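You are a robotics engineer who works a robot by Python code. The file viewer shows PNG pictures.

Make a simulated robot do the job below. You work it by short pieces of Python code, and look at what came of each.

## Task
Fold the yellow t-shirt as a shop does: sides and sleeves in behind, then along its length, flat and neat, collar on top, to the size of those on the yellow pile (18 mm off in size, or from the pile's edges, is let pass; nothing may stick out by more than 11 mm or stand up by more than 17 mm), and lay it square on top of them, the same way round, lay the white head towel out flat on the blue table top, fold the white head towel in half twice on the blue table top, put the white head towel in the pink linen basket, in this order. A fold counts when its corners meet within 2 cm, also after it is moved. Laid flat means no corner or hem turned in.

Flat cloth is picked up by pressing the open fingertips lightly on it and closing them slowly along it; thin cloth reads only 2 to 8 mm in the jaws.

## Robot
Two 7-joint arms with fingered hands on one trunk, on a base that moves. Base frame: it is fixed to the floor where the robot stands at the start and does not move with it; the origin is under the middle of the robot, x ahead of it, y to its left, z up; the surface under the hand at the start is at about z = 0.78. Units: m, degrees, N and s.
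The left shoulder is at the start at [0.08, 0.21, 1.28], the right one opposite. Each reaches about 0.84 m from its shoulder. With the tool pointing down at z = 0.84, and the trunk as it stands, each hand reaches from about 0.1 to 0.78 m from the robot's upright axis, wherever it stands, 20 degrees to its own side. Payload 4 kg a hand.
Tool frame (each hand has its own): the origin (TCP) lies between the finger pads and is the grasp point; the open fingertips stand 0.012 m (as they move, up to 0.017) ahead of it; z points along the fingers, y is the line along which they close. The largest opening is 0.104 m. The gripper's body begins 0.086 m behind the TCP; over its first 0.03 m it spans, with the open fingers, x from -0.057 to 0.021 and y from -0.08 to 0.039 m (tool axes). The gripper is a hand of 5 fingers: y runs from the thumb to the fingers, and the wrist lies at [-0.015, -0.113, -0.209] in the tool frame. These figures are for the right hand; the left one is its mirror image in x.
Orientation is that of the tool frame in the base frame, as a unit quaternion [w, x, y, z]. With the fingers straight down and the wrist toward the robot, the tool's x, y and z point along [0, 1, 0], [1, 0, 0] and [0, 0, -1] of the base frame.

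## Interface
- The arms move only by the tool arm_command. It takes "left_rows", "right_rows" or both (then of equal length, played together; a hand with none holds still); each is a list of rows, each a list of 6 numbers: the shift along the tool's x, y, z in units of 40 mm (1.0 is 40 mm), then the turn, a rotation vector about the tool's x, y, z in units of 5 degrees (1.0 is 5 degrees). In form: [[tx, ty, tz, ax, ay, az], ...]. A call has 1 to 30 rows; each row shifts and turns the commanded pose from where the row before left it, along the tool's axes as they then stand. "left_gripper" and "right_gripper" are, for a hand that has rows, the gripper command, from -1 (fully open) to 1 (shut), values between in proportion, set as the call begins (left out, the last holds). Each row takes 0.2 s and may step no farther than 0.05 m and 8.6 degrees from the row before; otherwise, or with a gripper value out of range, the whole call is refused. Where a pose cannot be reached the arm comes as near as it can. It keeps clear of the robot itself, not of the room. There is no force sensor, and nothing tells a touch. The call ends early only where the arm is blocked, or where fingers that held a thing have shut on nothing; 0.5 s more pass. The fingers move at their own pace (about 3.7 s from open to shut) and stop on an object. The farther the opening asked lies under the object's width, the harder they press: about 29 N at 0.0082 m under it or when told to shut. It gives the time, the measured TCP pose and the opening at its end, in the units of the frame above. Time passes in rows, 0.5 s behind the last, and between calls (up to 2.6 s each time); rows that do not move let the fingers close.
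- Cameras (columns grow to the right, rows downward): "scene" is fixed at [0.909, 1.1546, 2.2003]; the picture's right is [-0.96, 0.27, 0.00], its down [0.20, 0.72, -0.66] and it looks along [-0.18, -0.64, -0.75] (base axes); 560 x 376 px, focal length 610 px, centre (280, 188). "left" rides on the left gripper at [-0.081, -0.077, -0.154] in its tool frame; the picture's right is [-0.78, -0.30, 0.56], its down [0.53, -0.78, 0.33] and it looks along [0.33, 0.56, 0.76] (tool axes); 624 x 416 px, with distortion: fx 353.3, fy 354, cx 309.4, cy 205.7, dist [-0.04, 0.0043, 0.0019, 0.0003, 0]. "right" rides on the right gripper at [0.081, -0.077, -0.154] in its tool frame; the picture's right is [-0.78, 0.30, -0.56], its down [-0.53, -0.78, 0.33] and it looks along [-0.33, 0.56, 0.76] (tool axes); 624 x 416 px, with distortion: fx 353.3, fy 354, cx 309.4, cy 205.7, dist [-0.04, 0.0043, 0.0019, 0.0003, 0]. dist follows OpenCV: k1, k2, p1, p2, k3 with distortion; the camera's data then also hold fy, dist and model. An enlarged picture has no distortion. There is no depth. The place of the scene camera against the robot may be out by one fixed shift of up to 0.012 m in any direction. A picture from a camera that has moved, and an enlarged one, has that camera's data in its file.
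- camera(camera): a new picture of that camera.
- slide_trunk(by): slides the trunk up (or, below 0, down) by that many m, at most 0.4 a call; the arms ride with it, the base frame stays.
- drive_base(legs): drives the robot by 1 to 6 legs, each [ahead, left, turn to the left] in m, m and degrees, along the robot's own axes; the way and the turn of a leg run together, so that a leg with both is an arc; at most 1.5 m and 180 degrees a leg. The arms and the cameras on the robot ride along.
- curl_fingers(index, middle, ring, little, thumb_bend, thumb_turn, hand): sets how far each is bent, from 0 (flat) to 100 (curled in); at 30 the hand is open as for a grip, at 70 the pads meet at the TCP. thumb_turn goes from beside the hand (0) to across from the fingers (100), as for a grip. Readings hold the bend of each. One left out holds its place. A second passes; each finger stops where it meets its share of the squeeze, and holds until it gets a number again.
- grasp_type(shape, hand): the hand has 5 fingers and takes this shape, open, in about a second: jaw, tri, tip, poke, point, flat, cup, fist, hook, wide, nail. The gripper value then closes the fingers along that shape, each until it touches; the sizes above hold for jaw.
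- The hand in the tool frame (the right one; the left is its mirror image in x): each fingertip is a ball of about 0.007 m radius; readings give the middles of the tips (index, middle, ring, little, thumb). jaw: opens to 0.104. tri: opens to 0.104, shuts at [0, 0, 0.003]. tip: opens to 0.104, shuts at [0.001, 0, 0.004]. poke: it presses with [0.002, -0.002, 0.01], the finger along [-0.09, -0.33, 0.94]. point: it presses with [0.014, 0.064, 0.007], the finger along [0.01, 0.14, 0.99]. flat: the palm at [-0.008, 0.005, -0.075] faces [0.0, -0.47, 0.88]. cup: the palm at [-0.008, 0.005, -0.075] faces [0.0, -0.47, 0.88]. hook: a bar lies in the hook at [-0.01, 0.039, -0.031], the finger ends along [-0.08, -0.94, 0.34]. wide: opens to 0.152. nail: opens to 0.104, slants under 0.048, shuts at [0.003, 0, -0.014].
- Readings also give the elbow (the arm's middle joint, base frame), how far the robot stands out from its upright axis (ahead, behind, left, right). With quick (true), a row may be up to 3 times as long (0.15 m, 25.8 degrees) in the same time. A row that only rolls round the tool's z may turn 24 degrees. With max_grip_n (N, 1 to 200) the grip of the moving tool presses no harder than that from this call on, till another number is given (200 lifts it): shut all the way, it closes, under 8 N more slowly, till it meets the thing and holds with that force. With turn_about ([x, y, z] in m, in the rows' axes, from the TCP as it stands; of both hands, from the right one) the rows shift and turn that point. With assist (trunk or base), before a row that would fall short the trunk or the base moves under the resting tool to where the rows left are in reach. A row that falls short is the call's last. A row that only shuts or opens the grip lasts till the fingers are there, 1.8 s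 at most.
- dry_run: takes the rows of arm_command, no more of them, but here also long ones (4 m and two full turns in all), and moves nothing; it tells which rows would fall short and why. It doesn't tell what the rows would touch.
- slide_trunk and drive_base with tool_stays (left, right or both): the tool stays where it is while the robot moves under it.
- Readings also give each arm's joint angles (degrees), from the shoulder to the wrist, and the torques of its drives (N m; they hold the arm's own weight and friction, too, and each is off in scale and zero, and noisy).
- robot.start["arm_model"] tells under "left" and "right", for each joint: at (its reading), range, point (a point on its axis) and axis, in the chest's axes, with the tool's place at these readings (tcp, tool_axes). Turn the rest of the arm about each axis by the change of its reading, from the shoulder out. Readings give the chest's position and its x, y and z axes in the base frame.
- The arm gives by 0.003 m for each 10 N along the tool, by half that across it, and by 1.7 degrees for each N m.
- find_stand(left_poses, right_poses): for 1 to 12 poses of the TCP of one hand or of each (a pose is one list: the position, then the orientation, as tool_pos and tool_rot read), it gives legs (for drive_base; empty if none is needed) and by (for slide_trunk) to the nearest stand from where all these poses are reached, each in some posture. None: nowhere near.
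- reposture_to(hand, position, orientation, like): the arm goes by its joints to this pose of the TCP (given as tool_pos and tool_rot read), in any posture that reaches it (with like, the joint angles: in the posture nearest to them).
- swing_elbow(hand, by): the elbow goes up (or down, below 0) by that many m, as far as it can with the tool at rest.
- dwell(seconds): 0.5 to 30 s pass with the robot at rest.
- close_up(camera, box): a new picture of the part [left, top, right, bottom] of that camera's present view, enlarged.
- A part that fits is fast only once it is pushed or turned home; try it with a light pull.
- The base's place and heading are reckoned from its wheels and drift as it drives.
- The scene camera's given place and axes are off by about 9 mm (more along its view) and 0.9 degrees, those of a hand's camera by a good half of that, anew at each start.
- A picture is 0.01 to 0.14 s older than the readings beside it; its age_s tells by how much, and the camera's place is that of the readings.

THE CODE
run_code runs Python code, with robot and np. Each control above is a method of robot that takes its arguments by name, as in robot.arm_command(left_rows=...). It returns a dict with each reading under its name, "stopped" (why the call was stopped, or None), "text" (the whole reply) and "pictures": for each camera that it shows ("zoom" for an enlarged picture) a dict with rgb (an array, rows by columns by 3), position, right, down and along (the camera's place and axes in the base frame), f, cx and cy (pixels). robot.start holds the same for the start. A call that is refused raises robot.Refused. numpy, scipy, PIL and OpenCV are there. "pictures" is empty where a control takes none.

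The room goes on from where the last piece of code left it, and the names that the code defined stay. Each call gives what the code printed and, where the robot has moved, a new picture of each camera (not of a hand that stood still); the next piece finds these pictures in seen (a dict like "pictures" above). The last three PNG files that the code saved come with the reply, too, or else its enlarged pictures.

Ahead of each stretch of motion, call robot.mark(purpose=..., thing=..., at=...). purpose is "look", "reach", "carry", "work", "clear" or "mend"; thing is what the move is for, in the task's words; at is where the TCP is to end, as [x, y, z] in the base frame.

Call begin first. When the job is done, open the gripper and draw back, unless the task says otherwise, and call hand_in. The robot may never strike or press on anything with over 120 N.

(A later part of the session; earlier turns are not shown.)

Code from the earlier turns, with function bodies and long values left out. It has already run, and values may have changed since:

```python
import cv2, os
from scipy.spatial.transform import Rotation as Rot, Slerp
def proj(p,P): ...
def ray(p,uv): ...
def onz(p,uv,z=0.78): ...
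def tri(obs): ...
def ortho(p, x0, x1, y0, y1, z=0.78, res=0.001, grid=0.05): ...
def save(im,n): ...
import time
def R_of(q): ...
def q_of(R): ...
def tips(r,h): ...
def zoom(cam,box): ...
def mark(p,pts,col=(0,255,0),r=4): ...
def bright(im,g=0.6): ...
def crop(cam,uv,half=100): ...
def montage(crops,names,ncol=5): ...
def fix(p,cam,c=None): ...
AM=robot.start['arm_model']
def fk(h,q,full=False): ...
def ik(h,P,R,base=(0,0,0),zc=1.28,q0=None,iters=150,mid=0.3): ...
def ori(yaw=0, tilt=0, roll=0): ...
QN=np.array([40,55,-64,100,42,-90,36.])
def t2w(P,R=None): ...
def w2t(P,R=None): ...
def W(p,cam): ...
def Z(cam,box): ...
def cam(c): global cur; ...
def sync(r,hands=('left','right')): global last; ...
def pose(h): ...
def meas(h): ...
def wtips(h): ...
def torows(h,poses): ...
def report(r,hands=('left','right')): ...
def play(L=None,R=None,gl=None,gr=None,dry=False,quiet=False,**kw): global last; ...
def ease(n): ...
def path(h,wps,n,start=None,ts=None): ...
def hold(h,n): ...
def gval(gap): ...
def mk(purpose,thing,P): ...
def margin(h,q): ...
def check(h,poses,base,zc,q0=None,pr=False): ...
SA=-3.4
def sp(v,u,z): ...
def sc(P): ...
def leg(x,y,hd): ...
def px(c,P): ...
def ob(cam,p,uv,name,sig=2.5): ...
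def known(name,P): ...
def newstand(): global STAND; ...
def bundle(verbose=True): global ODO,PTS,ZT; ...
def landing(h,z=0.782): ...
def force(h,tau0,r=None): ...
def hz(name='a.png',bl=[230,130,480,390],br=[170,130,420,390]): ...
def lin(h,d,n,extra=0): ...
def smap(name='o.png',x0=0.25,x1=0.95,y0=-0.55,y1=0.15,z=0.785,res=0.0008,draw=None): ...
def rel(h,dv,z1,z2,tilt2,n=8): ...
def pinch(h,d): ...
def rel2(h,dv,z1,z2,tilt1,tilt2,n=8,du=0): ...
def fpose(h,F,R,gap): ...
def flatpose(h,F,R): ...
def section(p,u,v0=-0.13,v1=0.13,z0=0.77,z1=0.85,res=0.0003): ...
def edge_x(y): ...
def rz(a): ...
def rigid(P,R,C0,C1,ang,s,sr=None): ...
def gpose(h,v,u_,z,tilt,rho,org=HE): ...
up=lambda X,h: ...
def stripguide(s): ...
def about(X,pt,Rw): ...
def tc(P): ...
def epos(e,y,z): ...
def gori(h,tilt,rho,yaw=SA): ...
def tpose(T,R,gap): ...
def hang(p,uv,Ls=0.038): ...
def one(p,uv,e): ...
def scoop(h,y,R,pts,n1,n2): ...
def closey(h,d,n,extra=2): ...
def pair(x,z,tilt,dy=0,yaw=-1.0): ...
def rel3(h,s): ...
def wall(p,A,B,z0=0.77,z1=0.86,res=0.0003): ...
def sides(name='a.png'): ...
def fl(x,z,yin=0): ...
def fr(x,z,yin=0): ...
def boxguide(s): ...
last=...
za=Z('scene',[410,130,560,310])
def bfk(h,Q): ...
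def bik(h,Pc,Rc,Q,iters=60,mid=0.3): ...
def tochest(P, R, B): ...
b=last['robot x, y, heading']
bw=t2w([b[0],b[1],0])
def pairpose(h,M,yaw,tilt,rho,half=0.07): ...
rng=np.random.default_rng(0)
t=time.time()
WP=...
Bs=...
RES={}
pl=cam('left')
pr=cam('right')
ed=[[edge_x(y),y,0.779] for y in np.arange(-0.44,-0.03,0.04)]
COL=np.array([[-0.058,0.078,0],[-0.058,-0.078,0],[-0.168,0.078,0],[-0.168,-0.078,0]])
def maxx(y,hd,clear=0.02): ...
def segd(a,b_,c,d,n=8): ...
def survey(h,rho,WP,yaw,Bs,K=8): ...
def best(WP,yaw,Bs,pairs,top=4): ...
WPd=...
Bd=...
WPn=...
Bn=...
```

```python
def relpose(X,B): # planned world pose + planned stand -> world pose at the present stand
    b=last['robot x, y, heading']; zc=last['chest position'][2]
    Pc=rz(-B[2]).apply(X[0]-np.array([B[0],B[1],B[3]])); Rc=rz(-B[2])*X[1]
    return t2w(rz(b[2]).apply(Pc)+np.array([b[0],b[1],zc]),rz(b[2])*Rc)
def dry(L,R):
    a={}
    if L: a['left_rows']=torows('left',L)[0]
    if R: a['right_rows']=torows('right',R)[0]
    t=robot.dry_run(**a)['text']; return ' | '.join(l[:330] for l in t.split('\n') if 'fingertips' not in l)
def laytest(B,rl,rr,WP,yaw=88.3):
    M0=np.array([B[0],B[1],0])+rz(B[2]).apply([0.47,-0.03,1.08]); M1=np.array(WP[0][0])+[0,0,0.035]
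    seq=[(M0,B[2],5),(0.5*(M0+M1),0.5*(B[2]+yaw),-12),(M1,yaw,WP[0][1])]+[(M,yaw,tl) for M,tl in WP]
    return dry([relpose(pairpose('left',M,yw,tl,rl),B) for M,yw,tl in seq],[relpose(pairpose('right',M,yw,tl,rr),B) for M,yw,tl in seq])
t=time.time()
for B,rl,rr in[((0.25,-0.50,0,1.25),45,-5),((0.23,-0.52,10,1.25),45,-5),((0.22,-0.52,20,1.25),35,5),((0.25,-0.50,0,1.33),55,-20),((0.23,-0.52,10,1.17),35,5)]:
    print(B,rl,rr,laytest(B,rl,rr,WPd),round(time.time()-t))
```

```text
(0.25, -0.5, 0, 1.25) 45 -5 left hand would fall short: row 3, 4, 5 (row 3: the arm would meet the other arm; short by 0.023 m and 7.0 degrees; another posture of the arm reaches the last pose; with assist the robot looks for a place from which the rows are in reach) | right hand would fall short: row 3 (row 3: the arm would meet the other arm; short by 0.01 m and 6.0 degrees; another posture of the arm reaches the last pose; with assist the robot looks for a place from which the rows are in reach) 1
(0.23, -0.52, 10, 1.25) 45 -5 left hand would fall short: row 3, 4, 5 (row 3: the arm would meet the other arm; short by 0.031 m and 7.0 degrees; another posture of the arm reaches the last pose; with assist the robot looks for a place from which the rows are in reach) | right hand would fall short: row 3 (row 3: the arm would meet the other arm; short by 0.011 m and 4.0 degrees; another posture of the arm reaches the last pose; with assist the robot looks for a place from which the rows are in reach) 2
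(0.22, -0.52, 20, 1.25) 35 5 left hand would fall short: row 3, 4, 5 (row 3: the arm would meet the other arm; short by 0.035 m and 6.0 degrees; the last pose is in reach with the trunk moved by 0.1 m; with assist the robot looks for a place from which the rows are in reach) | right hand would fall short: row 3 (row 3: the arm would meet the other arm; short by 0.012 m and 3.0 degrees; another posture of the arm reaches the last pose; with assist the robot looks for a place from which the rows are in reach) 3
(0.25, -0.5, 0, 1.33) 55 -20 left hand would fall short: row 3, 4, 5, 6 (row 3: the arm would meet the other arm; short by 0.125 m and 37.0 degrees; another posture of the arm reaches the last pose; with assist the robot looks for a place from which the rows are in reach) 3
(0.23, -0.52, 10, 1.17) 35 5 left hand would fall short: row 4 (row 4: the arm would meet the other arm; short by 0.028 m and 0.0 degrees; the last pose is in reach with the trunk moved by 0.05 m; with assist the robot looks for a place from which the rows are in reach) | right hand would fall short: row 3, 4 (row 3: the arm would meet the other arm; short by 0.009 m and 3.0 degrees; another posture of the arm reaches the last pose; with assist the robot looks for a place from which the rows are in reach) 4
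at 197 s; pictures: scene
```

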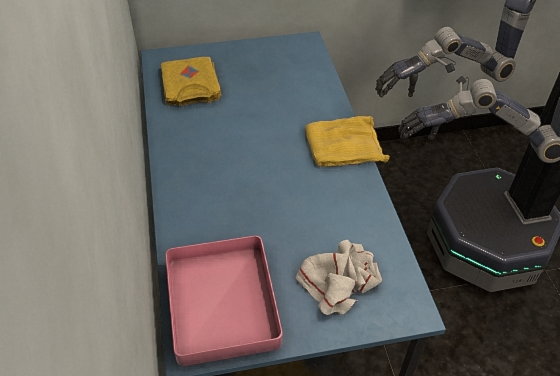

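```python
import re
def laytest2(B,rl,rr,tl1,tr1,yaw=88.3,sgn=-1,half=0.07):
    M0=np.array([B[0],B[1],0])+rz(B[2]).apply([0.47,-0.03,1.08]); W1=np.array([0.760,-0.770,1.045]); M1=W1+[0,0,0.03]
    seq=[(M0,B[2],5,5)]+[(M0+(M1-M0)*s,B[2]+(yaw-B[2])*s,5+(tl1-5)*s,5+(tr1-5)*s) for s in(0.25,0.5,0.75,1)]
    seq+=[(W1,yaw,tl1,tr1),((0.761,-0.73,1.02),yaw,0.7*tl1+0.3*sgn*42,0.7*tr1+0.3*sgn*42),((0.762,-0.69,0.99),yaw,0.3*tl1+0.7*sgn*42,0.3*tr1+0.7*sgn*42),((0.764,-0.62,0.915),yaw,sgn*48,sgn*48),((0.765,-0.60,0.87),yaw,sgn*52,sgn*52),((0.765,-0.56,0.90),yaw,sgn*48,sgn*48)]
    return dry([relpose(pairpose('left',M,yw,a,rl,half),B) for M,yw,a,c in seq],[relpose(pairpose('right',M,yw,c,rr,half),B) for M,yw,a,c in seq])
def short(t): return 'OK' if t.startswith('every') else ' ; '.join(re.findall(r'(left|right) hand would fall short: (row [\d, ]+) \(row \d+: ([^;]{0,45})[^;]*; short by ([\d.]+) m and ([\d.]+)',t).__str__().split("), ("))[:220]
t=time.time(); OKS=[]
cands=[((maxx(y,hd),y,hd,zc),rl,rr,a,c) for (y,hd) in((-0.52,0),(-0.52,12),(-0.52,24)) for zc in(1.17,1.25) for rl,rr in((30,10),(40,5),(45,-5)) for a,c in((-45,-35),(-45,-15),(-55,-25))]
for B,rl,rr,a,c in cands:
    s=short(laytest2(B,rl,rr,a,c))
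    if s=='OK': OKS.append((B,rl,rr,a,c))
    print(np.round(B,2),rl,rr,a,c,s[:150])
print(time.time()-t)
for B,rl,rr in[((0.21,-0.36,-40,1.15),5,40),((0.18,-0.36,-55,1.08),5,40),((0.18,-0.28,-55,1.08),-10,50),((0.21,-0.36,-40,1.12),-5,48)]:
    print('natural',B,rl,rr,short(laytest2(B,rl,rr,30,30,yaw=-91.7,sgn=1)))
```

```text
[ 0.25 -0.52  0.    1.17] 30 10 -45 -35 [('right', 'row 9, 11', 'the arm would meet the other arm', '0.088', '7.0')]
[ 0.25 -0.52  0.    1.17] 30 10 -45 -15 [('right', 'row 9, 11', 'the arm would meet the other arm', '0.076', '10.0')]
[ 0.25 -0.52  0.    1.17] 30 10 -55 -25 [('right', 'row 11', 'joint 4 at its end (1 is at the shoulder)', '0.026', '2.0')]
[ 0.25 -0.52  0.    1.17] 40 5 -45 -35 [('right', 'row 9', 'the arm would meet the other arm', '0.046', '4.0')]
[ 0.25 -0.52  0.    1.17] 40 5 -45 -15 [('right', 'row 9', 'the arm would meet the other arm', '0.051', '7.0')]
[ 0.25 -0.52  0.    1.17] 40 5 -55 -25 [('left', 'row 3, 5, 6, 7, 8, 9', 'the arm would meet the other arm', '0.061', '23.0')]
[ 0.25 -0.52  0.    1.17] 45 -5 -45 -35 [('right', 'row 9', 'the arm would meet the other arm', '0.02', '2.0')]
[ 0.25 -0.52  0.    1.17] 45 -5 -45 -15 [('right', 'row 9', 'the arm would meet the other arm', '0.016', '2.0')]
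[ 0.25 -0.52  0.    1.17] 45 -5 -55 -25 [('left', 'row 4, 5, 6, 7, 8, 9', 'joint 6, 7 at its end (1 is at the shoulder)', '0.009', '4.0')]
[ 0.25 -0.52  0.    1.25] 30 10 -45 -35 [('right', 'row 10, 11', 'joint 4 at its end (1 is at the shoulder)', '0.031', '3.0')]
[ 0.25 -0.52  0.    1.25] 30 10 -45 -15 [('right', 'row 10, 11', 'joint 4 at its end (1 is at the shoulder)', '0.031', '3.0')]
[ 0.25 -0.52  0.    1.25] 30 10 -55 -25 [('right', 'row 10, 11', 'joint 4 at its end (1 is at the shoulder)', '0.031', '3.0')]
[ 0.25 -0.52  0.    1.25] 40 5 -45 -35 [('left', 'row 3', 'the arm would meet the other arm', '0.04', '14.0')]
[ 0.25 -0.52  0.    1.25] 40 5 -45 -15 [('left', 'row 3', 'the arm would meet the other arm', '0.04', '14.0')]
[ 0.25 -0.52  0.    1.25] 40 5 -55 -25 [('left', 'row 3', 'the arm would meet the other arm', '0.041', '15.0')]
[ 0.25 -0.52  0.    1.25] 45 -5 -45 -35 [('left', 'row 3', 'the arm would meet the other arm', '0.017', '6.0')]
[ 0.25 -0.52  0.    1.25] 45 -5 -45 -15 OK
[ 0.25 -0.52  0.    1.25] 45 -5 -55 -25 [('left', 'row 3', 'the arm would meet the other arm', '0.015', '6.0')]
[ 0.23 -0.52 12.    1.17] 30 10 -45 -35 OK
[ 0.23 -0.52 12.    1.17] 30 10 -45 -15 OK
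[ 0.23 -0.52 12.    1.17] 30 10 -55 -25 OK
[ 0.23 -0.52 12.    1.17] 40 5 -45 -35 OK
[ 0.23 -0.52 12.    1.17] 40 5 -45 -15 [('left', 'row 2, 3', 'the arm would meet the other arm', '0.005', '1.0')]
[ 0.23 -0.52 12.    1.17] 40 5 -55 -25 [('left', 'row 3', 'the arm would meet the other arm', '0.086', '22.0')]
[ 0.23 -0.52 12.    1.17] 45 -5 -45 -35 [('left', 'row 3', 'the arm would meet the other arm', '0.087', '21.0')]
[ 0.23 -0.52 12.    1.17] 45 -5 -45 -15 OK
[ 0.23 -0.52 12.    1.17] 45 -5 -55 -25 OK
[ 0.23 -0.52 12.    1.25] 30 10 -45 -35 [('left', 'row 3', 'the arm would meet the other arm', '0.085', '20.0')]
[ 0.23 -0.52 12.    1.25] 30 10 -45 -15 [('left', 'row 3', 'the arm would meet the other arm', '0.095', '23.0')]
[ 0.23 -0.52 12.    1.25] 30 10 -55 -25 [('left', 'row 3', 'the arm would meet the other arm', '0.092', '23.0')]
[ 0.23 -0.52 12.    1.25] 40 5 -45 -35 [('left', 'row 3, 11', 'the arm would meet the other arm', '0.086', '20.0')]
[ 0.23 -0.52 12.    1.25] 40 5 -45 -15 [('left', 'row 11', 'the arm would meet the other arm', '0.003', '0.0')]
[ 0.23 -0.52 12.    1.25] 40 5 -55 -25 [('left', 'row 11', 'the arm would meet the other arm', '0.03', '2.0')]
[ 0.23 -0.52 12.    1.25] 45 -5 -45 -35 [('left', 'row 3', 'the arm would meet the other arm', '0.059', '15.0')]
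[ 0.23 -0.52 12.    1.25] 45 -5 -45 -15 [('left', 'row 11', 'the arm would meet the other arm', '0.013', '1.0')]
[ 0.23 -0.52 12.    1.25] 45 -5 -55 -25 [('left', 'row 3', 'the arm would meet the other arm', '0.043', '11.0')]
[ 0.21 -0.52 24.    1.17] 30 10 -45 -35 [('left', 'row 2', 'the arm would meet the other arm', '0.031', '6.0')]
[ 0.21 -0.52 24.    1.17] 30 10 -45 -15 [('left', 'row 2', 'the arm would meet the other arm', '0.02', '4.0')]
[ 0.21 -0.52 24.    1.17] 30 10 -55 -25 [('left', 'row 2', 'the arm would meet the other arm', '0.02', '4.0')]
[ 0.21 -0.52 24.    1.17] 40 5 -45 -35 [('left', 'row 5, 6, 7', 'the arm would meet the other arm', '0.013', '2.0' ; 'right', 'row 5', 'the arm would meet the other arm', '0.011', '2.0')]
[ 0.21 -0.52 24.    1.17] 40 5 -45 -15 [('left', 'row 2', 'the arm would meet the other arm', '0.026', '5.0')]
[ 0.21 -0.52 24.    1.17] 40 5 -55 -25 [('left', 'row 2', 'the arm would meet the other arm', '0.024', '5.0')]
[ 0.21 -0.52 24.    1.17] 45 -5 -45 -35 [('left', 'row 2, 3, 11', 'the arm would meet the other arm', '0.008', '1.0')]
[ 0.21 -0.52 24.    1.17] 45 -5 -45 -15 [('left', 'row 3, 11', 'the arm would meet the other arm', '0.11', '19.0')]
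[ 0.21 -0.52 24.    1.17] 45 -5 -55 -25 [('left', 'row 3, 11', 'the arm would meet the other arm', '0.11', '21.0')]
[ 0.21 -0.52 24.    1.25] 30 10 -45 -35 [('left', 'row 2, 11', 'the arm would meet the other arm', '0.011', '2.0')]
[ 0.21 -0.52 24.    1.25] 30 10 -45 -15 OK
[ 0.21 -0.52 24.    1.25] 30 10 -55 -25 OK
[ 0.21 -0.52 24.    1.25] 40 5 -45 -35 [('left', 'row 5, 6, 7', 'the arm would meet the other arm', '0.031', '5.0' ; 'right', 'row 5', 'the arm would meet the other arm', '0.024', '5.0')]
[ 0.21 -0.52 24.    1.25] 40 5 -45 -15 [('left', 'row 3', 'the arm would meet the other arm', '0.11', '19.0')]
[ 0.21 -0.52 24.    1.25] 40 5 -55 -25 [('left', 'row 3', 'the arm would meet the other arm', '0.11', '21.0')]
[ 0.21 -0.52 24.    1.25] 45 -5 -45 -35 [('left', 'row 5, 6, 7', 'the arm would meet the other arm', '0.04', '7.0' ; 'right', 'row 5', 'the arm would meet the other arm', '0.021', '4.0')]
[ 0.21 -0.52 24.    1.25] 45 -5 -45 -15 [('left', 'row 5, 6', 'the arm would meet the other arm', '0.016', '3.0' ; 'right', 'row 5', 'the arm would meet the other arm', '0.011', '2.0')]
[ 0.21 -0.52 24.    1.25] 45 -5 -55 -25 OK
33.793535232543945
natural (0.21, -0.36, -40, 1.15) 5 40 OK
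natural (0.18, -0.36, -55, 1.08) 5 40 OK
natural (0.18, -0.28, -55, 1.08) -10 50 OK
natural (0.21, -0.36, -40, 1.12) -5 48 OK
at 197 s; pictures: scene
```

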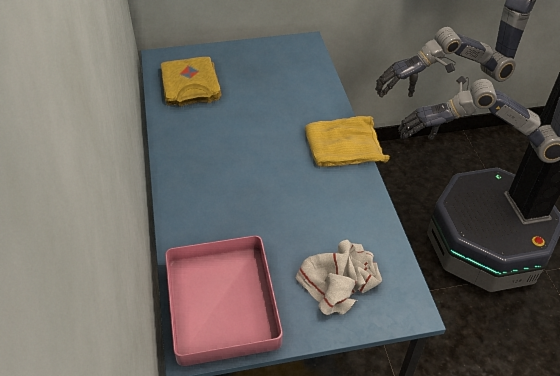

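```python
def campose(h,P,R):
    s=robot.start; p=s['pictures'][h]; R0=R_of(s[h+'_tool_rot']); P0=np.array(s[h+'_tool_pos']); T=R*R0.inv()
    q={k:v for k,v in p.items() if k!='rgb'}; q['position']=P+T.apply(p['position']-P0)
    for k in('right','down','along'): q[k]=T.apply(p[k])
    return fix(q,h)
pc=campose('left',np.array([0.3104,-0.1446,0.7291]),ori(-82,27))
print('leg foot',onz(pc,(515,222),0).round(3),'wall',onz(pc,(440,228),0).round(3),onz(pc,(620,140),0).round(3))
RHO={'left':30,'right':10}; GG=0.08
RgL,RgR=gori('left',80,30),gori('right',80,10)
preL=tpose(epos(-0.085,-0.145,0.735),RgL,GG); preR=tpose(epos(-0.085,-0.305,0.735),RgR,GG)
mk('reach','yellow t-shirt: open end at the table edge',preL[0])
L=path('left',[(np.array([0.135,-0.12,0.885]),gori('left',48,18)),up(preL,0.09)],14)
Rr=path('right',[(np.array([0.125,-0.31,0.88]),gori('right',48,8)),up(preR,0.09)],14)
print(dry(L,Rr))
```

```text
leg foot [ 0.221 -0.846  0.   ] wall [ 0.433 -0.958  0.   ] [-0.119 -0.972 -0.   ]
every row is in reach
at 197 s; pictures: scene
```

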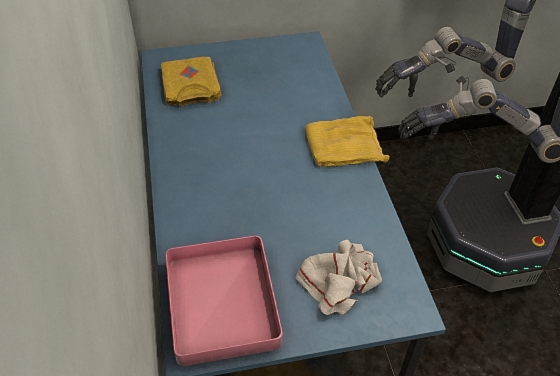

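```python
r=play(L,Rr,gval(GG),gval(GG),max_grip_n=9)
r=robot.slide_trunk(by=-0.09); sync(r); report(r)
for h in('left','right'): print([tc(x).round(3).tolist() for x in wtips(h)])
for c in('left','right'): cam(c)
zl,zr=hz(bl=[230,90,600,337],br=[20,130,390,377])
```

```text
t 202.8 stopped None base [-0.4233, -0.203, -2.9] chest z 1.1888
left [ 0.159  -0.1438  0.8718] err mm [0.4 0.  0.1] deg 0.2 gap 0.0781 q [21, 9, -28, 59, 161, -56, -149] elb [-0.3   0.02  0.89]
right [ 0.1493 -0.3059  0.8718] err mm [ 0.6 -0.1  0. ] deg 0.4 gap 0.0806 q [99, -14, -95, 64, -22, 51, 9] elb [-0.36 -0.34  0.9 ]
t 204.5 stopped None base [-0.4233, -0.203, -2.9] chest z 1.099
left [ 0.1584 -0.1436  0.7815] err mm [0. 0. 0.] deg 0.0 gap 0.0781 q [20, 9, -26, 59, 160, -56, -149] elb [-0.3   0.02  0.8 ]
right [ 0.1488 -0.306   0.7825] err mm [0. 0. 0.] deg 0.0 gap 0.0806 q [99, -14, -95, 64, -22, 51, 9] elb [-0.36 -0.34  0.81]
[[-0.07, -0.151, 0.828], [-0.063, -0.136, 0.825], [-0.057, -0.12, 0.827], [-0.064, -0.1, 0.828], [-0.085, -0.145, 0.733]]
[[-0.068, -0.3, 0.828], [-0.065, -0.317, 0.828], [-0.066, -0.333, 0.829], [-0.078, -0.35, 0.829], [-0.085, -0.306, 0.735]]
at 204 s; pictures: scene, right, left, a.png
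```

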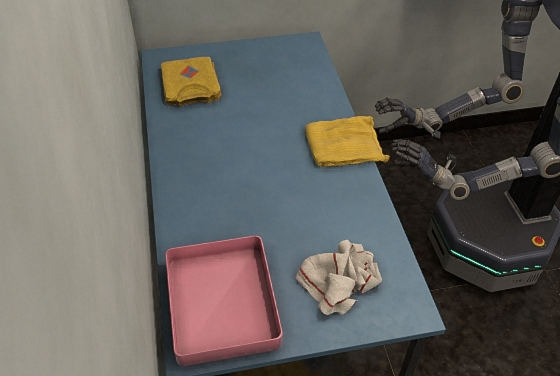

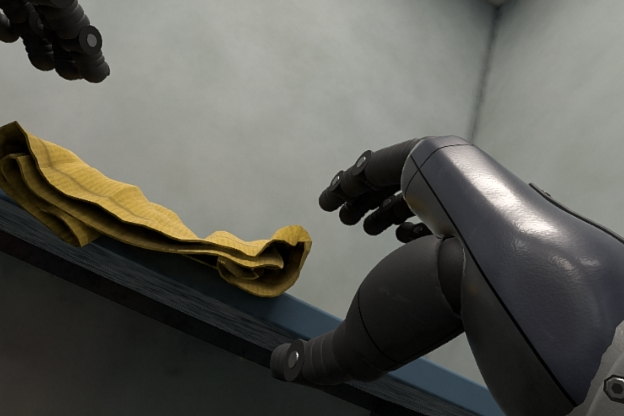

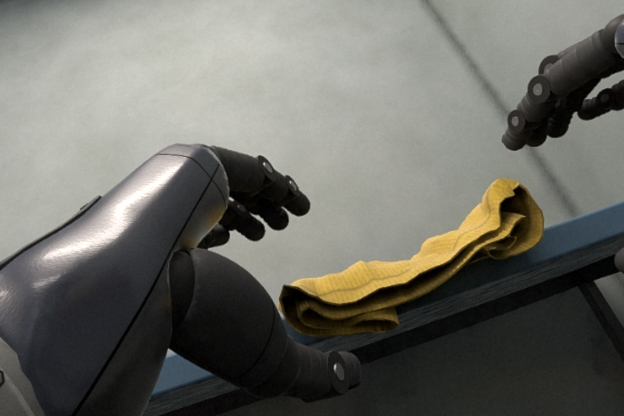

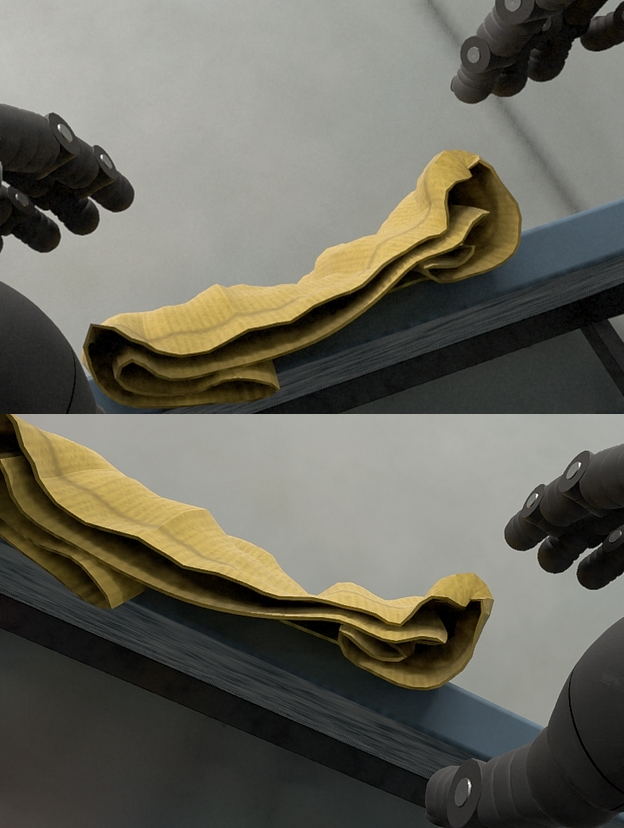

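```python
z1=Z('right',[120,200,300,320]); z2=Z('left',[380,200,560,320]); z3=Z('right',[0,150,150,270]); z4=Z('left',[265,260,420,360])
save(np.vstack([np.hstack([bright(z1['rgb'],0.42),bright(z2['rgb'],0.42)]),np.hstack([bright(z3['rgb'],0.42),bright(z4['rgb'],0.42)])]),'a.png')
za=Z('scene',[300,108,400,175]); save(cv2.resize(bright(za['rgb'],0.7),None,fx=2,fy=2,interpolation=cv2.INTER_CUBIC),'b.png')
```

```text
at 204 s; pictures: a.png, b.png
```

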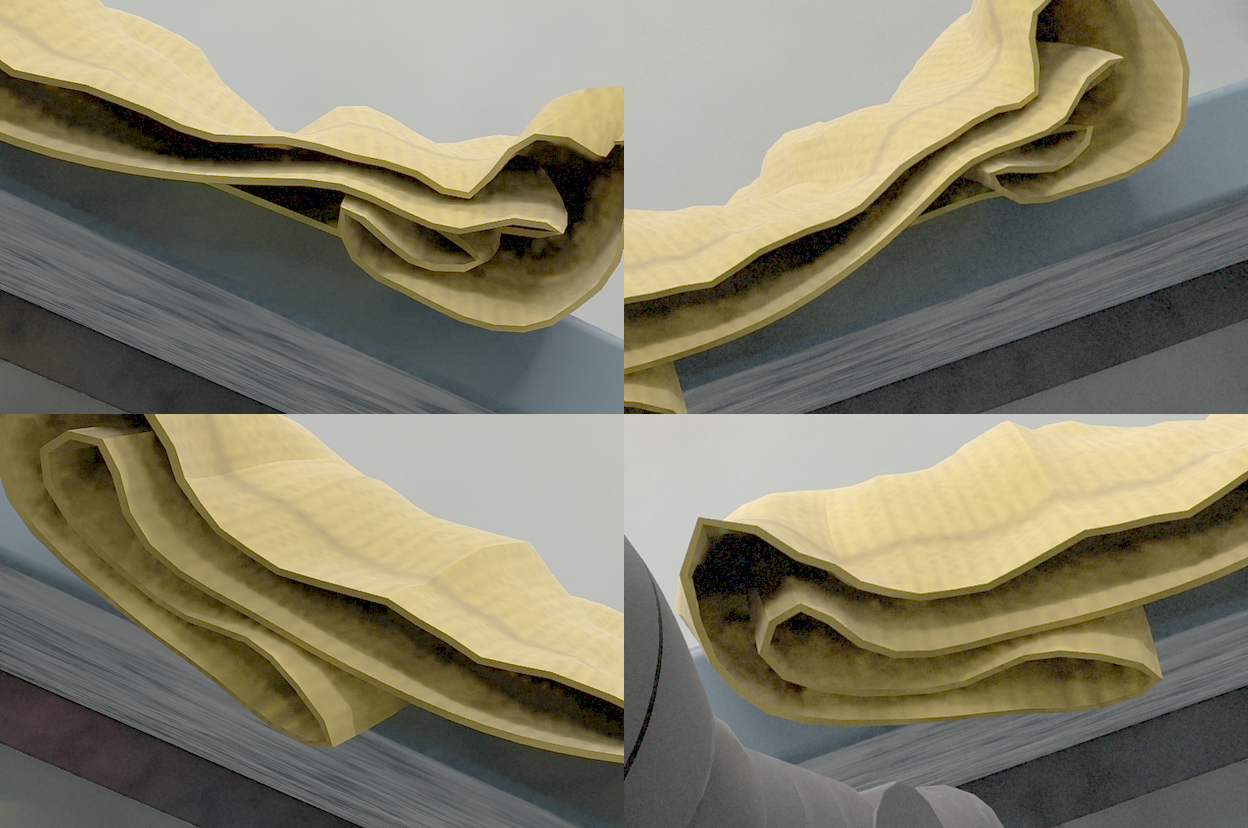

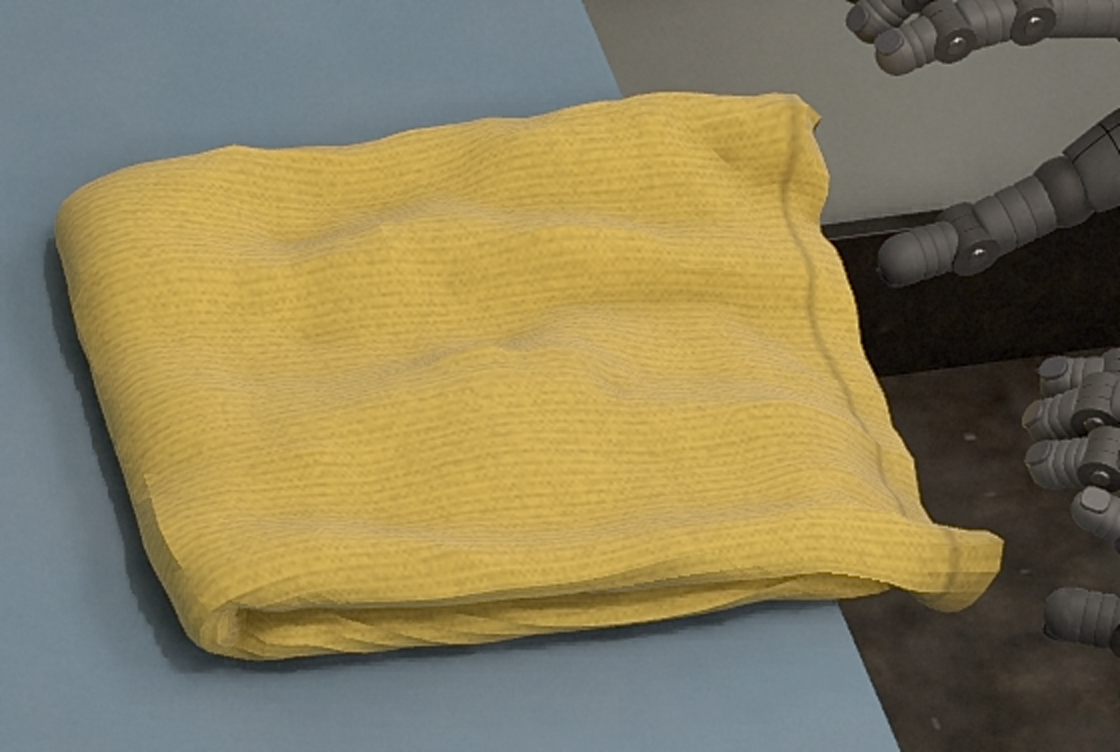

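```python
pl=cam('left'); pr=cam('right')
print([one(pl,uv,-0.05) for uv in[(305,336),(390,330),(500,258),(540,240)]],[one(pr,uv,-0.05) for uv in[(265,297),(305,270),(83,246)]])
print('collar line',one(z1,(280,208),-0.028),'shoulder L',tc(onz(za,(890/2,590/2),0.786)))
YL,YR=-0.157,-0.302
pts=[(-0.016,0.74),(-0.015,0.755),(-0.014,0.775),(-0.011,0.787),(-0.003,0.7895)]
L=scoop('left',YL,RgL,pts,7,10); Rr=scoop('right',YR,RgR,pts,7,10)
def pr2(M,yaw,tl,tr=None,half=0.0725):
    return pairpose('left',M,yaw,tl,RHO['left'],half),pairpose('right',M,yaw,tl if tr is None else tr,RHO['right'],half)
w=[pr2((0.228,-0.23,0.802),SA,80),pr2((0.235,-0.23,0.84),SA,62),pr2((0.245,-0.23,0.89),SA,40),pr2((0.25,-0.23,0.94),SA,18),pr2((0.25,-0.23,0.985),SA,3)]
print(dry(L[::3]+[a for a,c in w],Rr[::3]+[c for a,c in w]))
```

```text
[array([-0.0499, -0.1324,  0.7576]), array([-0.0499, -0.1802,  0.7454]), array([-0.0499, -0.2621,  0.763 ]), array([-0.0499, -0.2924,  0.7652])] [array([-0.0499, -0.2926,  0.7624]), array([-0.0499, -0.3089,  0.7873]), array([-0.0499, -0.1937,  0.7464])]
collar line [-0.028  -0.2509  0.7686] shoulder L [-0.0132047  -0.12449633  0.786     ]
right hand would fall short: row 2, 3, 4, 5, 6, 7, 8, 9, 10, 11 (row 2: joint 1 at its end (1 is at the shoulder); short by 0.027 m and 0.0 degrees; another posture of the arm reaches the last pose; with assist the robot looks for a place from which the rows are in reach)
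at 204 s; pictures: scene
```

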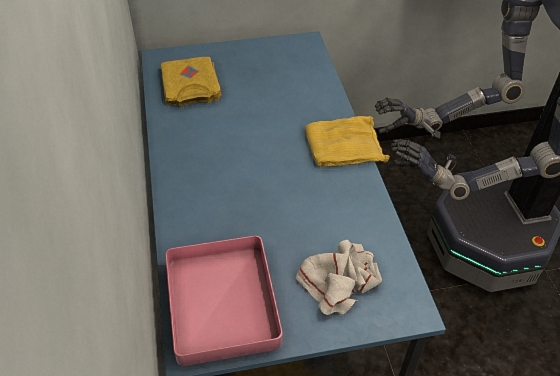

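```python
import time
for c in ['scene','left','right']:
    p=cam(c); save(p['rgb'],c+'.png')
print(robot.start['arm_model']['right'])
```

```text
{'at': [58.68, 57.01, -64.04, 119.54, 42.67, -97.63, 36.16], 'range': [[-107.0, 107.0], [-66.0, 124.0], [-147.0, 147.0], [2.0, 147.0], [-164.0, 164.0], [-115.0, 115.0], [-172.0, 172.0]], 'point': [[0.0771, -0.2088, 0.0705], [0.0773, -0.2088, 0.0005], [0.1166, -0.2734, -0.0484], [0.1906, -0.4292, -0.1698], [0.2279, -0.3634, -0.1075], [0.3421, -0.2444, 0.0126], [0.3844, -0.2446, -0.0432]], 'axis': [[0.0021, -0.0009, -1.0], [-0.8543, -0.5198, -0.0013], [0.4371, -0.717, -0.5429], [-0.121, -0.6451, 0.7545], [0.5598, 0.5833, 0.5885], [0.4666, -0.8089, 0.3578], [0.6043, -0.0039, -0.7967]], 'slides': [False, False, False, False, False, False, False], 'tcp': [0.4563, -0.2302, -0.1963], 'tool_axes': [[0.0043, 1.0, -0.0016], [1.0, -0.0043, 0.0032], [0.0032, -0.0016, -1.0]]}
at 204 s; pictures: scene.png, left.png, right.png
```

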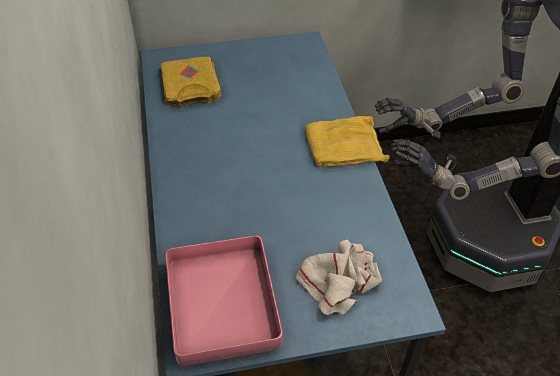

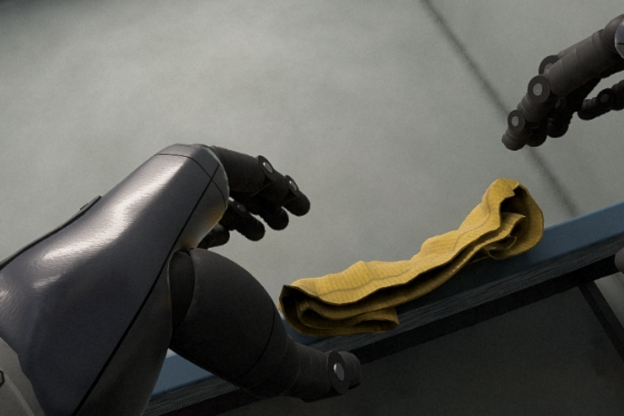

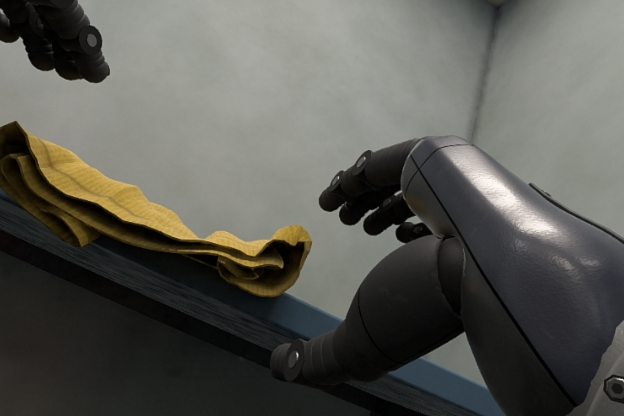

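```python
b=last['robot x, y, heading']; zc=last['chest position'][2]
def selfmotion(h,q0,sgn,n=60,step=4):
    q=np.array(q0,float); P0,T0=fk(h,q); rg=np.array(AM[h]['range']); out=[]; prev=None
    for k in range(n):
        p,T,ax,pt=fk(h,q,True); J=np.vstack([np.cross(ax,p-pt).T,0.2*ax.T])
        nv=np.linalg.svd(J)[2][-1]
        if prev is None: nv=nv*np.sign(nv[0])*sgn
        elif nv@prev<0: nv=-nv
        prev=nv; q=q+step*nv
        for _ in range(3):
            p,T,ax,pt=fk(h,q,True); J=np.vstack([np.cross(ax,p-pt).T,0.2*ax.T])
            e=np.concatenate([P0-p,0.2*Rot.from_matrix(T0@T.T).as_rotvec()]); q=q+np.degrees(np.linalg.pinv(J)@e)
        out.append((q.copy(),pt[3].copy()))
        if (q<rg[:,0]).any() or (q>rg[:,1]).any(): break
    return out
for h in('left','right'):
    print(h,AM[h]['range'])
    for s in(1,-1):
        o=selfmotion(h,last[h+'_joint angles'],s,n=80)
        for q,el in o[::5]+[o[-1]]: print('  ',s,q.round(0),(el+[0,0,zc]).round(2))
```

```text
left [[-107.0, 107.0], [-66.0, 124.0], [-147.0, 147.0], [2.0, 147.0], [-164.0, 164.0], [-115.0, 115.0], [-172.0, 172.0]]
   1 [  22.    9.  -29.   59.  161.  -56. -149.] [0.1  0.23 0.8 ]
   1 [  29.   10.  -39.   59.  164.  -55. -151.] [0.1  0.24 0.8 ]
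   -1 [  17.    9.  -23.   59.  159.  -56. -148.] [0.1  0.23 0.8 ]
   -1 [   5.    8.   -8.   59.  155.  -57. -146.] [0.1  0.22 0.8 ]
   -1 [  -7.    8.    7.   59.  151.  -58. -144.] [0.1  0.21 0.8 ]
   -1 [ -19.    9.   22.   59.  146.  -59. -143.] [0.1  0.19 0.8 ]
   -1 [ -31.   10.   38.   59.  141.  -60. -141.] [0.1  0.18 0.8 ]
   -1 [ -41.   12.   53.   59.  135.  -62. -138.] [0.1  0.17 0.8 ]
   -1 [ -50.   15.   68.   59.  127.  -65. -135.] [0.11 0.14 0.81]
   -1 [ -54.   21.   82.   59.  116.  -69. -132.] [0.12 0.12 0.82]
   -1 [ -55.   27.   94.   59.  103.  -76. -130.] [0.14 0.09 0.83]
   -1 [ -52.   34.  105.   59.   90.  -83. -129.] [0.17 0.06 0.85]
   -1 [ -48.   41.  115.   59.   77.  -90. -130.] [0.2  0.05 0.88]
   -1 [ -43.   48.  125.   59.   64.  -97. -132.] [0.24 0.04 0.91]
   -1 [ -37.   54.  134.   59.   50. -103. -136.] [0.27 0.05 0.93]
   -1 [ -30.   58.  143.   59.   36. -108. -142.] [0.3  0.07 0.96]
   -1 [ -26.   61.  148.   59.   27. -110. -146.] [0.31 0.08 0.97]
right [[-107.0, 107.0], [-66.0, 124.0], [-147.0, 147.0], [2.0, 147.0], [-164.0, 164.0], [-115.0, 115.0], [-172.0, 172.0]]
   1 [100. -13. -98.  64. -19.  51.   8.] [ 0.07 -0.14  0.81]
   1 [ 106.   -9. -111.   64.   -8.   49.    2.] [ 0.07 -0.17  0.8 ]
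   1 [ 108.   -8. -114.   64.   -7.   49.    1.] [ 0.07 -0.17  0.8 ]
   -1 [ 99. -15. -93.  65. -25.  51.  10.] [ 0.07 -0.13  0.81]
   -1 [ 99. -22. -83.  65. -39.  55.  17.] [ 0.08 -0.09  0.82]
   -1 [102. -29. -75.  65. -54.  60.  23.] [ 0.09 -0.06  0.84]
   -1 [107. -36. -67.  65. -68.  67.  27.] [ 0.11 -0.03  0.86]
   -1 [107. -36. -67.  65. -68.  67.  27.] [ 0.11 -0.03  0.86]
at 204 s; pictures: none, as the robot has not moved
```

```python
qR=np.array(last['right_joint angles']); P0,T0=fk('right',qR)
Q,e,m,pt=bik('right',P0[None],T0[None],np.array([[30,15,-50,62,5,40,15.]]))
print(Q.round(0),e)
cands=[]
for s in(1,-1):
    o=selfmotion('right',Q[0],s,n=80)
    for q,el in o[::3]:
        dev=np.array([fk('right',qR+(q-qR)*t)[0]-P0 for t in np.linspace(0,1,21)])
        cands.append(q)
        print(s,q.round(0),(el+[0,0,zc]).round(2),'dev min',dev.min(0).round(3),'max',dev.max(0).round(3))
```

```text
[[ 22.   5. -44.  64.  17.  50. -12.]] [0.]
1 [ 25.   5. -47.  64.  18.  50. -12.] [ 0.08 -0.23  0.8 ] dev min [-0.03  -0.013 -0.038] max [0.    0.001 0.   ]
1 [ 32.   6. -56.  64.  21.  51. -14.] [ 0.09 -0.23  0.8 ] dev min [-0.028 -0.012 -0.034] max [0. 0. 0.]
1 [ 38.   8. -65.  64.  24.  51. -16.] [ 0.09 -0.24  0.8 ] dev min [-0.026 -0.01  -0.03 ] max [0. 0. 0.]
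1 [ 44.  10. -73.  64.  30.  52. -18.] [ 0.1  -0.25  0.8 ] dev min [-0.025 -0.009 -0.025] max [0. 0. 0.]
1 [ 47.  13. -81.  64.  36.  54. -21.] [ 0.11 -0.27  0.81] dev min [-0.025 -0.009 -0.022] max [0.    0.001 0.   ]
1 [ 48.  16. -89.  64.  44.  56. -25.] [ 0.12 -0.29  0.81] dev min [-0.027 -0.009 -0.018] max [0.    0.001 0.   ]
1 [ 48.  20. -95.  64.  52.  60. -28.] [ 0.13 -0.3   0.82] dev min [-0.029 -0.008 -0.014] max [0.    0.001 0.   ]
1 [  46.   25. -100.   64.   61.   63.  -31.] [ 0.15 -0.32  0.83] dev min [-0.033 -0.007 -0.011] max [0.    0.003 0.   ]
1 [  44.   29. -106.   64.   69.   67.  -33.] [ 0.17 -0.33  0.84] dev min [-0.037 -0.006 -0.007] max [0.    0.005 0.   ]
1 [  41.   34. -111.   64.   77.   72.  -34.] [ 0.2  -0.34  0.85] dev min [-0.042 -0.004 -0.004] max [0.    0.007 0.   ]
1 [  38.   38. -116.   64.   85.   77.  -35.] [ 0.22 -0.34  0.87] dev min [-0.048 -0.003 -0.003] max [0.    0.011 0.001]
1 [  34.   43. -121.   64.   93.   82.  -35.] [ 0.24 -0.34  0.89] dev min [-0.055 -0.001 -0.004] max [0.    0.016 0.003]
1 [  30.   47. -126.   64.  101.   87.  -35.] [ 0.27 -0.34  0.9 ] dev min [-0.062 -0.    -0.006] max [0.    0.021 0.006]
1 [  26.   51. -131.   64.  108.   91.  -33.] [ 0.29 -0.33  0.92] dev min [-0.069 -0.    -0.009] max [0.    0.027 0.008]
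1 [  22.   54. -136.   64.  116.   96.  -32.] [ 0.31 -0.32  0.94] dev min [-0.077 -0.    -0.015] max [0.    0.034 0.011]
1 [  18.   57. -142.   64.  124.  100.  -29.] [ 0.32 -0.3   0.95] dev min [-0.085  0.    -0.022] max [0.    0.041 0.012]
1 [  13.   60. -147.   64.  132.  104.  -26.] [ 0.34 -0.28  0.97] dev min [-0.093 -0.    -0.031] max [0.    0.049 0.014]
-1 [ 20.   5. -41.  64.  17.  50. -11.] [ 0.08 -0.22  0.8 ] dev min [-0.031 -0.014 -0.041] max [0.    0.001 0.   ]
-1 [ 12.   4. -32.  64.  15.  50. -10.] [ 0.08 -0.22  0.8 ] dev min [-0.033 -0.017 -0.045] max [0.    0.001 0.   ]
-1 [  4.   4. -23.  64.  13.  50. -10.] [ 0.08 -0.22  0.8 ] dev min [-0.035 -0.019 -0.049] max [0.    0.001 0.   ]
-1 [ -4.   4. -14.  64.  12.  50.  -9.] [ 0.08 -0.21  0.8 ] dev min [-0.037 -0.022 -0.052] max [0.    0.001 0.   ]
-1 [-12.   4.  -5.  64.  10.  50.  -8.] [ 0.08 -0.21  0.8 ] dev min [-0.039 -0.025 -0.056] max [0.    0.001 0.   ]
-1 [-20.   4.   4.  64.   9.  50.  -7.] [ 0.08 -0.21  0.8 ] dev min [-0.041 -0.028 -0.059] max [0.    0.001 0.   ]
-1 [-28.   4.  13.  64.   8.  49.  -7.] [ 0.08 -0.2   0.8 ] dev min [-0.043 -0.032 -0.062] max [0.    0.001 0.   ]
-1 [-36.   4.  21.  64.   6.  49.  -6.] [ 0.08 -0.2   0.8 ] dev min [-0.045 -0.035 -0.065] max [0.    0.001 0.   ]
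-1 [-44.   4.  30.  64.   5.  49.  -5.] [ 0.08 -0.2   0.8 ] dev min [-0.046 -0.039 -0.068] max [0. 0. 0.]
-1 [-51.   5.  39.  64.   3.  49.  -4.] [ 0.07 -0.19  0.8 ] dev min [-0.047 -0.044 -0.07 ] max [0. 0. 0.]
-1 [-59.   6.  48.  64.   0.  49.  -3.] [ 0.07 -0.19  0.8 ] dev min [-0.047 -0.048 -0.072] max [0. 0. 0.]
-1 [-66.   6.  57.  64.  -3.  49.  -1.] [ 0.07 -0.18  0.8 ] dev min [-0.047 -0.054 -0.073] max [0.002 0.    0.   ]
-1 [-72.   8.  66.  64.  -7.  49.   1.] [ 0.07 -0.17  0.8 ] dev min [-0.046 -0.06  -0.073] max [0.005 0.    0.002]
-1 [-77.  10.  75.  64. -12.  50.   4.] [ 0.07 -0.16  0.8 ] dev min [-0.044 -0.069 -0.072] max [0.011 0.    0.007]
-1 [-80.  13.  82.  64. -19.  51.   8.] [ 0.07 -0.14  0.81] dev min [-0.041 -0.079 -0.071] max [0.018 0.    0.016]
-1 [-81.  17.  89.  64. -28.  52.  12.] [ 0.07 -0.12  0.81] dev min [-0.038 -0.091 -0.068] max [0.027 0.    0.028]
-1 [-81.  20.  95.  64. -36.  54.  16.] [ 0.07 -0.1   0.82] dev min [-0.035 -0.105 -0.066] max [0.036 0.    0.043]
-1 [-80.  25. 100.  64. -45.  57.  20.] [ 0.08 -0.08  0.83] dev min [-0.033 -0.121 -0.063] max [0.045 0.    0.058]
-1 [-78.  29. 105.  64. -54.  60.  23.] [ 0.09 -0.06  0.84] dev min [-0.031 -0.139 -0.06 ] max [0.052 0.    0.074]
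-1 [-75.  33. 110.  65. -62.  64.  26.] [ 0.1  -0.04  0.85] dev min [-0.03  -0.158 -0.058] max [0.059 0.    0.091]
-1 [-72.  37. 115.  65. -70.  68.  28.] [ 0.12 -0.02  0.87] dev min [-0.028 -0.179 -0.055] max [0.063 0.    0.105]
-1 [-68.  42. 120.  65. -78.  73.  29.] [ 0.14 -0.01  0.88] dev min [-0.027 -0.202 -0.052] max [0.065 0.    0.119]
-1 [-65.  46. 125.  65. -86.  78.  30.] [ 0.16 -0.    0.9 ] dev min [-0.027 -0.227 -0.05 ] max [0.066 0.    0.131]
-1 [-61.  50. 130.  65. -94.  83.  30.] [0.18 0.01 0.92] dev min [-0.027 -0.254 -0.049] max [0.064 0.    0.14 ]
-1 [ -56.   53.  135.   65. -102.   87.   29.] [0.2  0.01 0.93] dev min [-0.027 -0.283 -0.048] max [0.061 0.    0.144]
-1 [ -52.   57.  140.   65. -110.   92.   28.] [0.23 0.   0.95] dev min [-0.028 -0.312 -0.047] max [0.055 0.    0.146]
-1 [ -47.   60.  146.   65. -118.   97.   26.] [ 0.25 -0.01  0.96] dev min [-0.029 -0.343 -0.046] max [0.049 0.    0.145]
at 204 s; pictures: none, as the robot has not moved
```

```python
Xr=tpose(epos(-0.072,-0.302,0.734),RgR,GG)
mk('reach','yellow t-shirt',Xr[0])
Pt,Rt=w2t(*Xr)
r=robot.reposture_to(hand='right',position=[float(v) for v in Pt],orientation=[float(v) for v in q_of(Rt)],like=[46,20,-90,60,50,58,-27])
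print(r['stopped']); sync(r,['right']); report(r)
pts=[(-0.016,0.736),(-0.015,0.755),(-0.014,0.775),(-0.011,0.787),(-0.003,0.7895)]
L=scoop('left',-0.157,RgL,pts,7,10); Rr=scoop('right',-0.302,RgR,pts,7,10)
lift=[pr2((0.228,-0.23,0.802),SA,80),pr2((0.24,-0.23,0.86),SA,60),pr2((0.25,-0.23,0.93),SA,30),pr2((0.25,-0.23,0.985),SA,3)]
print(dry(L+[a for a,b_ in lift],Rr+[b_ for a,b_ in lift]))
```

```text
None
t 207.0 stopped None base [-0.4233, -0.203, -2.9] chest z 1.0989
left [ 0.1586 -0.1438  0.7812] err mm [ 0.2 -0.2 -0.3] deg 0.0 gap 0.0781 q [20, 9, -26, 59, 160, -56, -149] elb [-0.3   0.02  0.8 ]
right [ 0.1617 -0.3029  0.7808] err mm [0. 0. 0.] deg 0.0 gap 0.0806 q [40, 18, -83, 61, 47, 58, -26] elb [-0.3  -0.49  0.81]
every row is in reach
at 207 s; pictures: scene, right
```

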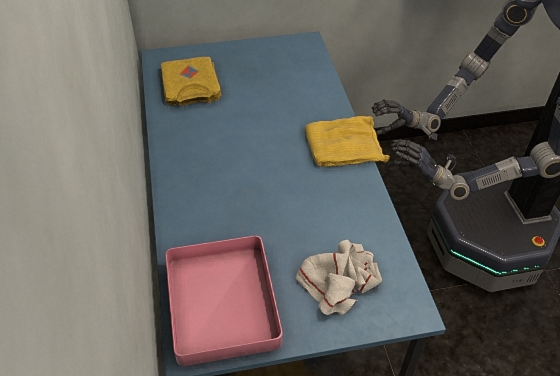

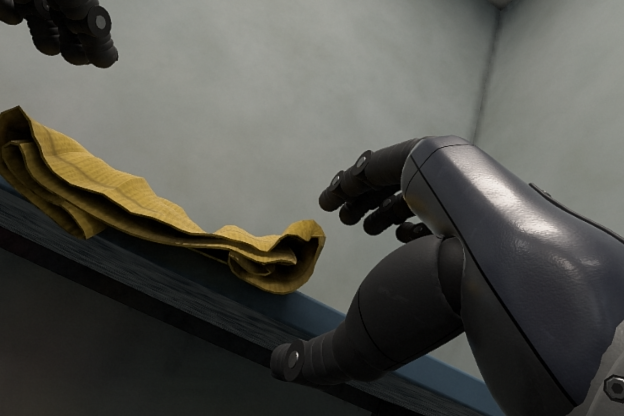

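```python
def fulltest(B,tl1,tr1,rl=30,rr=10,half=0.0725,yaw=88.3,sgn=-1):
    M0=np.array([B[0],B[1],0])+rz(B[2]).apply([0.55,-0.03,1.08]); W1=np.array([0.760,-0.770,1.045]); M1=W1+[0,0,0.03]
    seq=[(M0,B[2],3,3)]+[(M0+(M1-M0)*s,B[2]+(yaw-B[2])*s,3+(tl1-3)*s,3+(tr1-3)*s) for s in(0.25,0.5,0.75,1)]
    seq+=[(W1,yaw,tl1,tr1),((0.761,-0.73,1.02),yaw,0.7*tl1+0.3*sgn*42,0.7*tr1+0.3*sgn*42),((0.762,-0.69,0.99),yaw,0.3*tl1+0.7*sgn*42,0.3*tr1+0.7*sgn*42),((0.764,-0.62,0.915),yaw,sgn*48,sgn*48),((0.765,-0.60,0.87),yaw,sgn*52,sgn*52),((0.765,-0.56,0.90),yaw,sgn*48,sgn*48)]
    LL=[L[-1]]+[a for a,b_ in lift]+[relpose(pairpose('left',M,yw,a,rl,half),B) for M,yw,a,c in seq]
    RR=[Rr[-1]]+[b_ for a,b_ in lift]+[relpose(pairpose('right',M,yw,c,rr,half),B) for M,yw,a,c in seq]
    return dry(LL,RR)
for B in[(0.23,-0.515,12,1.17),(0.23,-0.515,20,1.17),(0.23,-0.515,5,1.17)]:
    for t in[(-45,-35),(-45,-15),(-30,-15)]:
        print(B,t,fulltest(B,*t)[:600])
```

```text
(0.23, -0.515, 12, 1.17) (-45, -35) left hand would fall short: row 8 (row 8: the arm would meet the other arm; short by 0.051 m and 12.0 degrees; another posture of the arm reaches the last pose; with assist the robot looks for a place from which the rows are in reach) | right hand would fall short: row 7, 15 (row 7: the arm would meet the other arm; short by 0.063 m and 17.0 degrees; another posture of the arm reaches the last pose; with assist the robot looks for a place from which the rows are in reach)
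(0.23, -0.515, 12, 1.17) (-45, -15) left hand would fall short: row 8 (row 8: the arm would meet the other arm; short by 0.026 m and 6.0 degrees; another posture of the arm reaches the last pose; with assist the robot looks for a place from which the rows are in reach) | right hand would fall short: row 15 (row 15: the arm would meet the other arm; short by 0.037 m and 3.0 degrees; another posture of the arm reaches the last pose; with assist the robot looks for a place from which the rows are in reach)
(0.23, -0.515, 12, 1.17) (-30, -15) left hand would fall short: row 8 (row 8: the arm would meet the other arm; short by 0.039 m and 8.0 degrees; another posture of the arm reaches the last pose; with assist the robot looks for a place from which the rows are in reach) | right hand would fall short: row 7, 15 (row 7: the arm would meet the other arm; short by 0.062 m and 15.0 degrees; another posture of the arm reaches the last pose; with assist the robot looks for a place from which the rows are in reach)
(0.23, -0.515, 20, 1.17) (-45, -35) left hand would fall short: row 8, 9, 10, 11 (row 8: the arm would meet the other arm; short by 0.097 m and 17.0 degrees; another posture of the arm reaches the last pose; with assist the robot looks for a place from which the rows are in reach) | right hand would fall short: row 7 (row 7: the arm would meet the other arm; short by 0.076 m and 15.0 degrees; another posture of the arm reaches the last pose; with assist the robot looks for a place from which the rows are in reach)
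(0.23, -0.515, 20, 1.17) (-45, -15) left hand would fall short: row 8, 9, 10, 11 (row 8: the arm would meet the other arm; short by 0.085 m and 15.0 degrees; another posture of the arm reaches the last pose; with assist the robot looks for a place from which the rows are in reach) | right hand would fall short: row 7 (row 7: the arm would meet the other arm; short by 0.076 m and 14.0 degrees; another posture of the arm reaches the last pose; with assist the robot looks for a place from which the rows are in reach)
(0.23, -0.515, 20, 1.17) (-30, -15) left hand would fall short: row 7, 8, 9, 10, 11 (row 7: the arm would meet the other arm; short by 0.018 m and 3.0 degrees; another posture of the arm reaches the last pose; with assist the robot looks for a place from which the rows are in reach) | right hand would fall short: row 7 (row 7: the arm would meet the other arm; short by 0.076 m and 14.0 degrees; another posture of the arm reaches the last pose; with assist the robot looks for a place from which the rows are in reach)
(0.23, -0.515, 5, 1.17) (-45, -35) left hand would fall short: row 8, 9, 10 (row 8: the arm would meet the other arm; short by 0.062 m and 17.0 degrees; another posture of the arm reaches the last pose; with assist the robot looks for a place from which the rows are in reach) | right hand would fall short: row 12, 13, 14, 15, 16 (row 12: the arm would meet the other arm; short by 0.018 m and 1.0 degrees; no clear posture reaches the last pose from here; it does with the base 0.1 m ahead and 0.0 to the left; it does with the tool turned by [9.0, -10.0, 7.0] degrees about the base axes; with assist the r
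(0.23, -0.515, 5, 1.17) (-45, -15) left hand would fall short: row 8, 9, 10, 11, 16 (row 8: the arm would meet the other arm; short by 0.062 m and 17.0 degrees; another posture of the arm reaches the last pose; with assist the robot looks for a place from which the rows are in reach) | right hand would fall short: row 13, 14, 15, 16 (row 13: the arm would meet the other arm; short by 0.028 m and 6.0 degrees; no clear posture reaches the last pose from here; it does with the base 0.1 m ahead and 0.0 to the left; it does with the tool turned by [9.0, -10.0, 7.0] degrees about the base axes; with assist the robot
(0.23, -0.515, 5, 1.17) (-30, -15) left hand would fall short: row 8, 9, 10, 11 (row 8: the arm would meet the other arm; short by 0.049 m and 12.0 degrees; another posture of the arm reaches the last pose; with assist the robot looks for a place from which the rows are in reach) | right hand would fall short: row 14, 15, 16 (row 14: the arm would meet the other arm; short by 0.077 m and 10.0 degrees; no clear posture reaches the last pose from here; it does with the base 0.1 m ahead and 0.0 to the left; it does with the tool turned by [9.0, -10.0, 7.0] degrees about the base axes; with assist the robot lo
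at 207 s; pictures: scene
```

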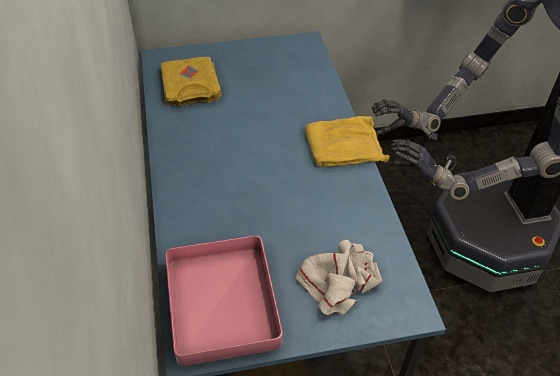

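```python
RZ180=Rot.from_euler('z',180,degrees=True)
def flipz(X,a=180): return (X[0],X[1]*Rot.from_euler('z',a,degrees=True))
def brief(t):
    if t.startswith('every'): return 'OK'
    return ' ; '.join(f"{a} {b} [{c.strip()[:40]}] {d}m {e}deg" for a,b,c,d,e in re.findall(r'(left|right) hand would fall short: row ([\d, ]+) \(row \d+: ([^;]*); short by ([\d.]+) m and ([\d.]+)',t)) or t[:300]
P,R=pose('left')
for sg in(1,-1):
  for rho in(0,10,25):
    tgt=flipz((epos(-0.085,-0.157,0.78),gori('left',80,rho)))
    mid=flipz((P+[-0.01,0.05,0.0],gori('left',80,20)),sg*90)
    LL=[mid,tgt]
    print(sg,rho,brief(dry(LL,[pose('right')]*2)))
```

```text
1 0 OK
1 10 OK
1 25 OK
-1 0 OK
-1 10 OK
-1 25 OK
at 207 s; pictures: scene
```

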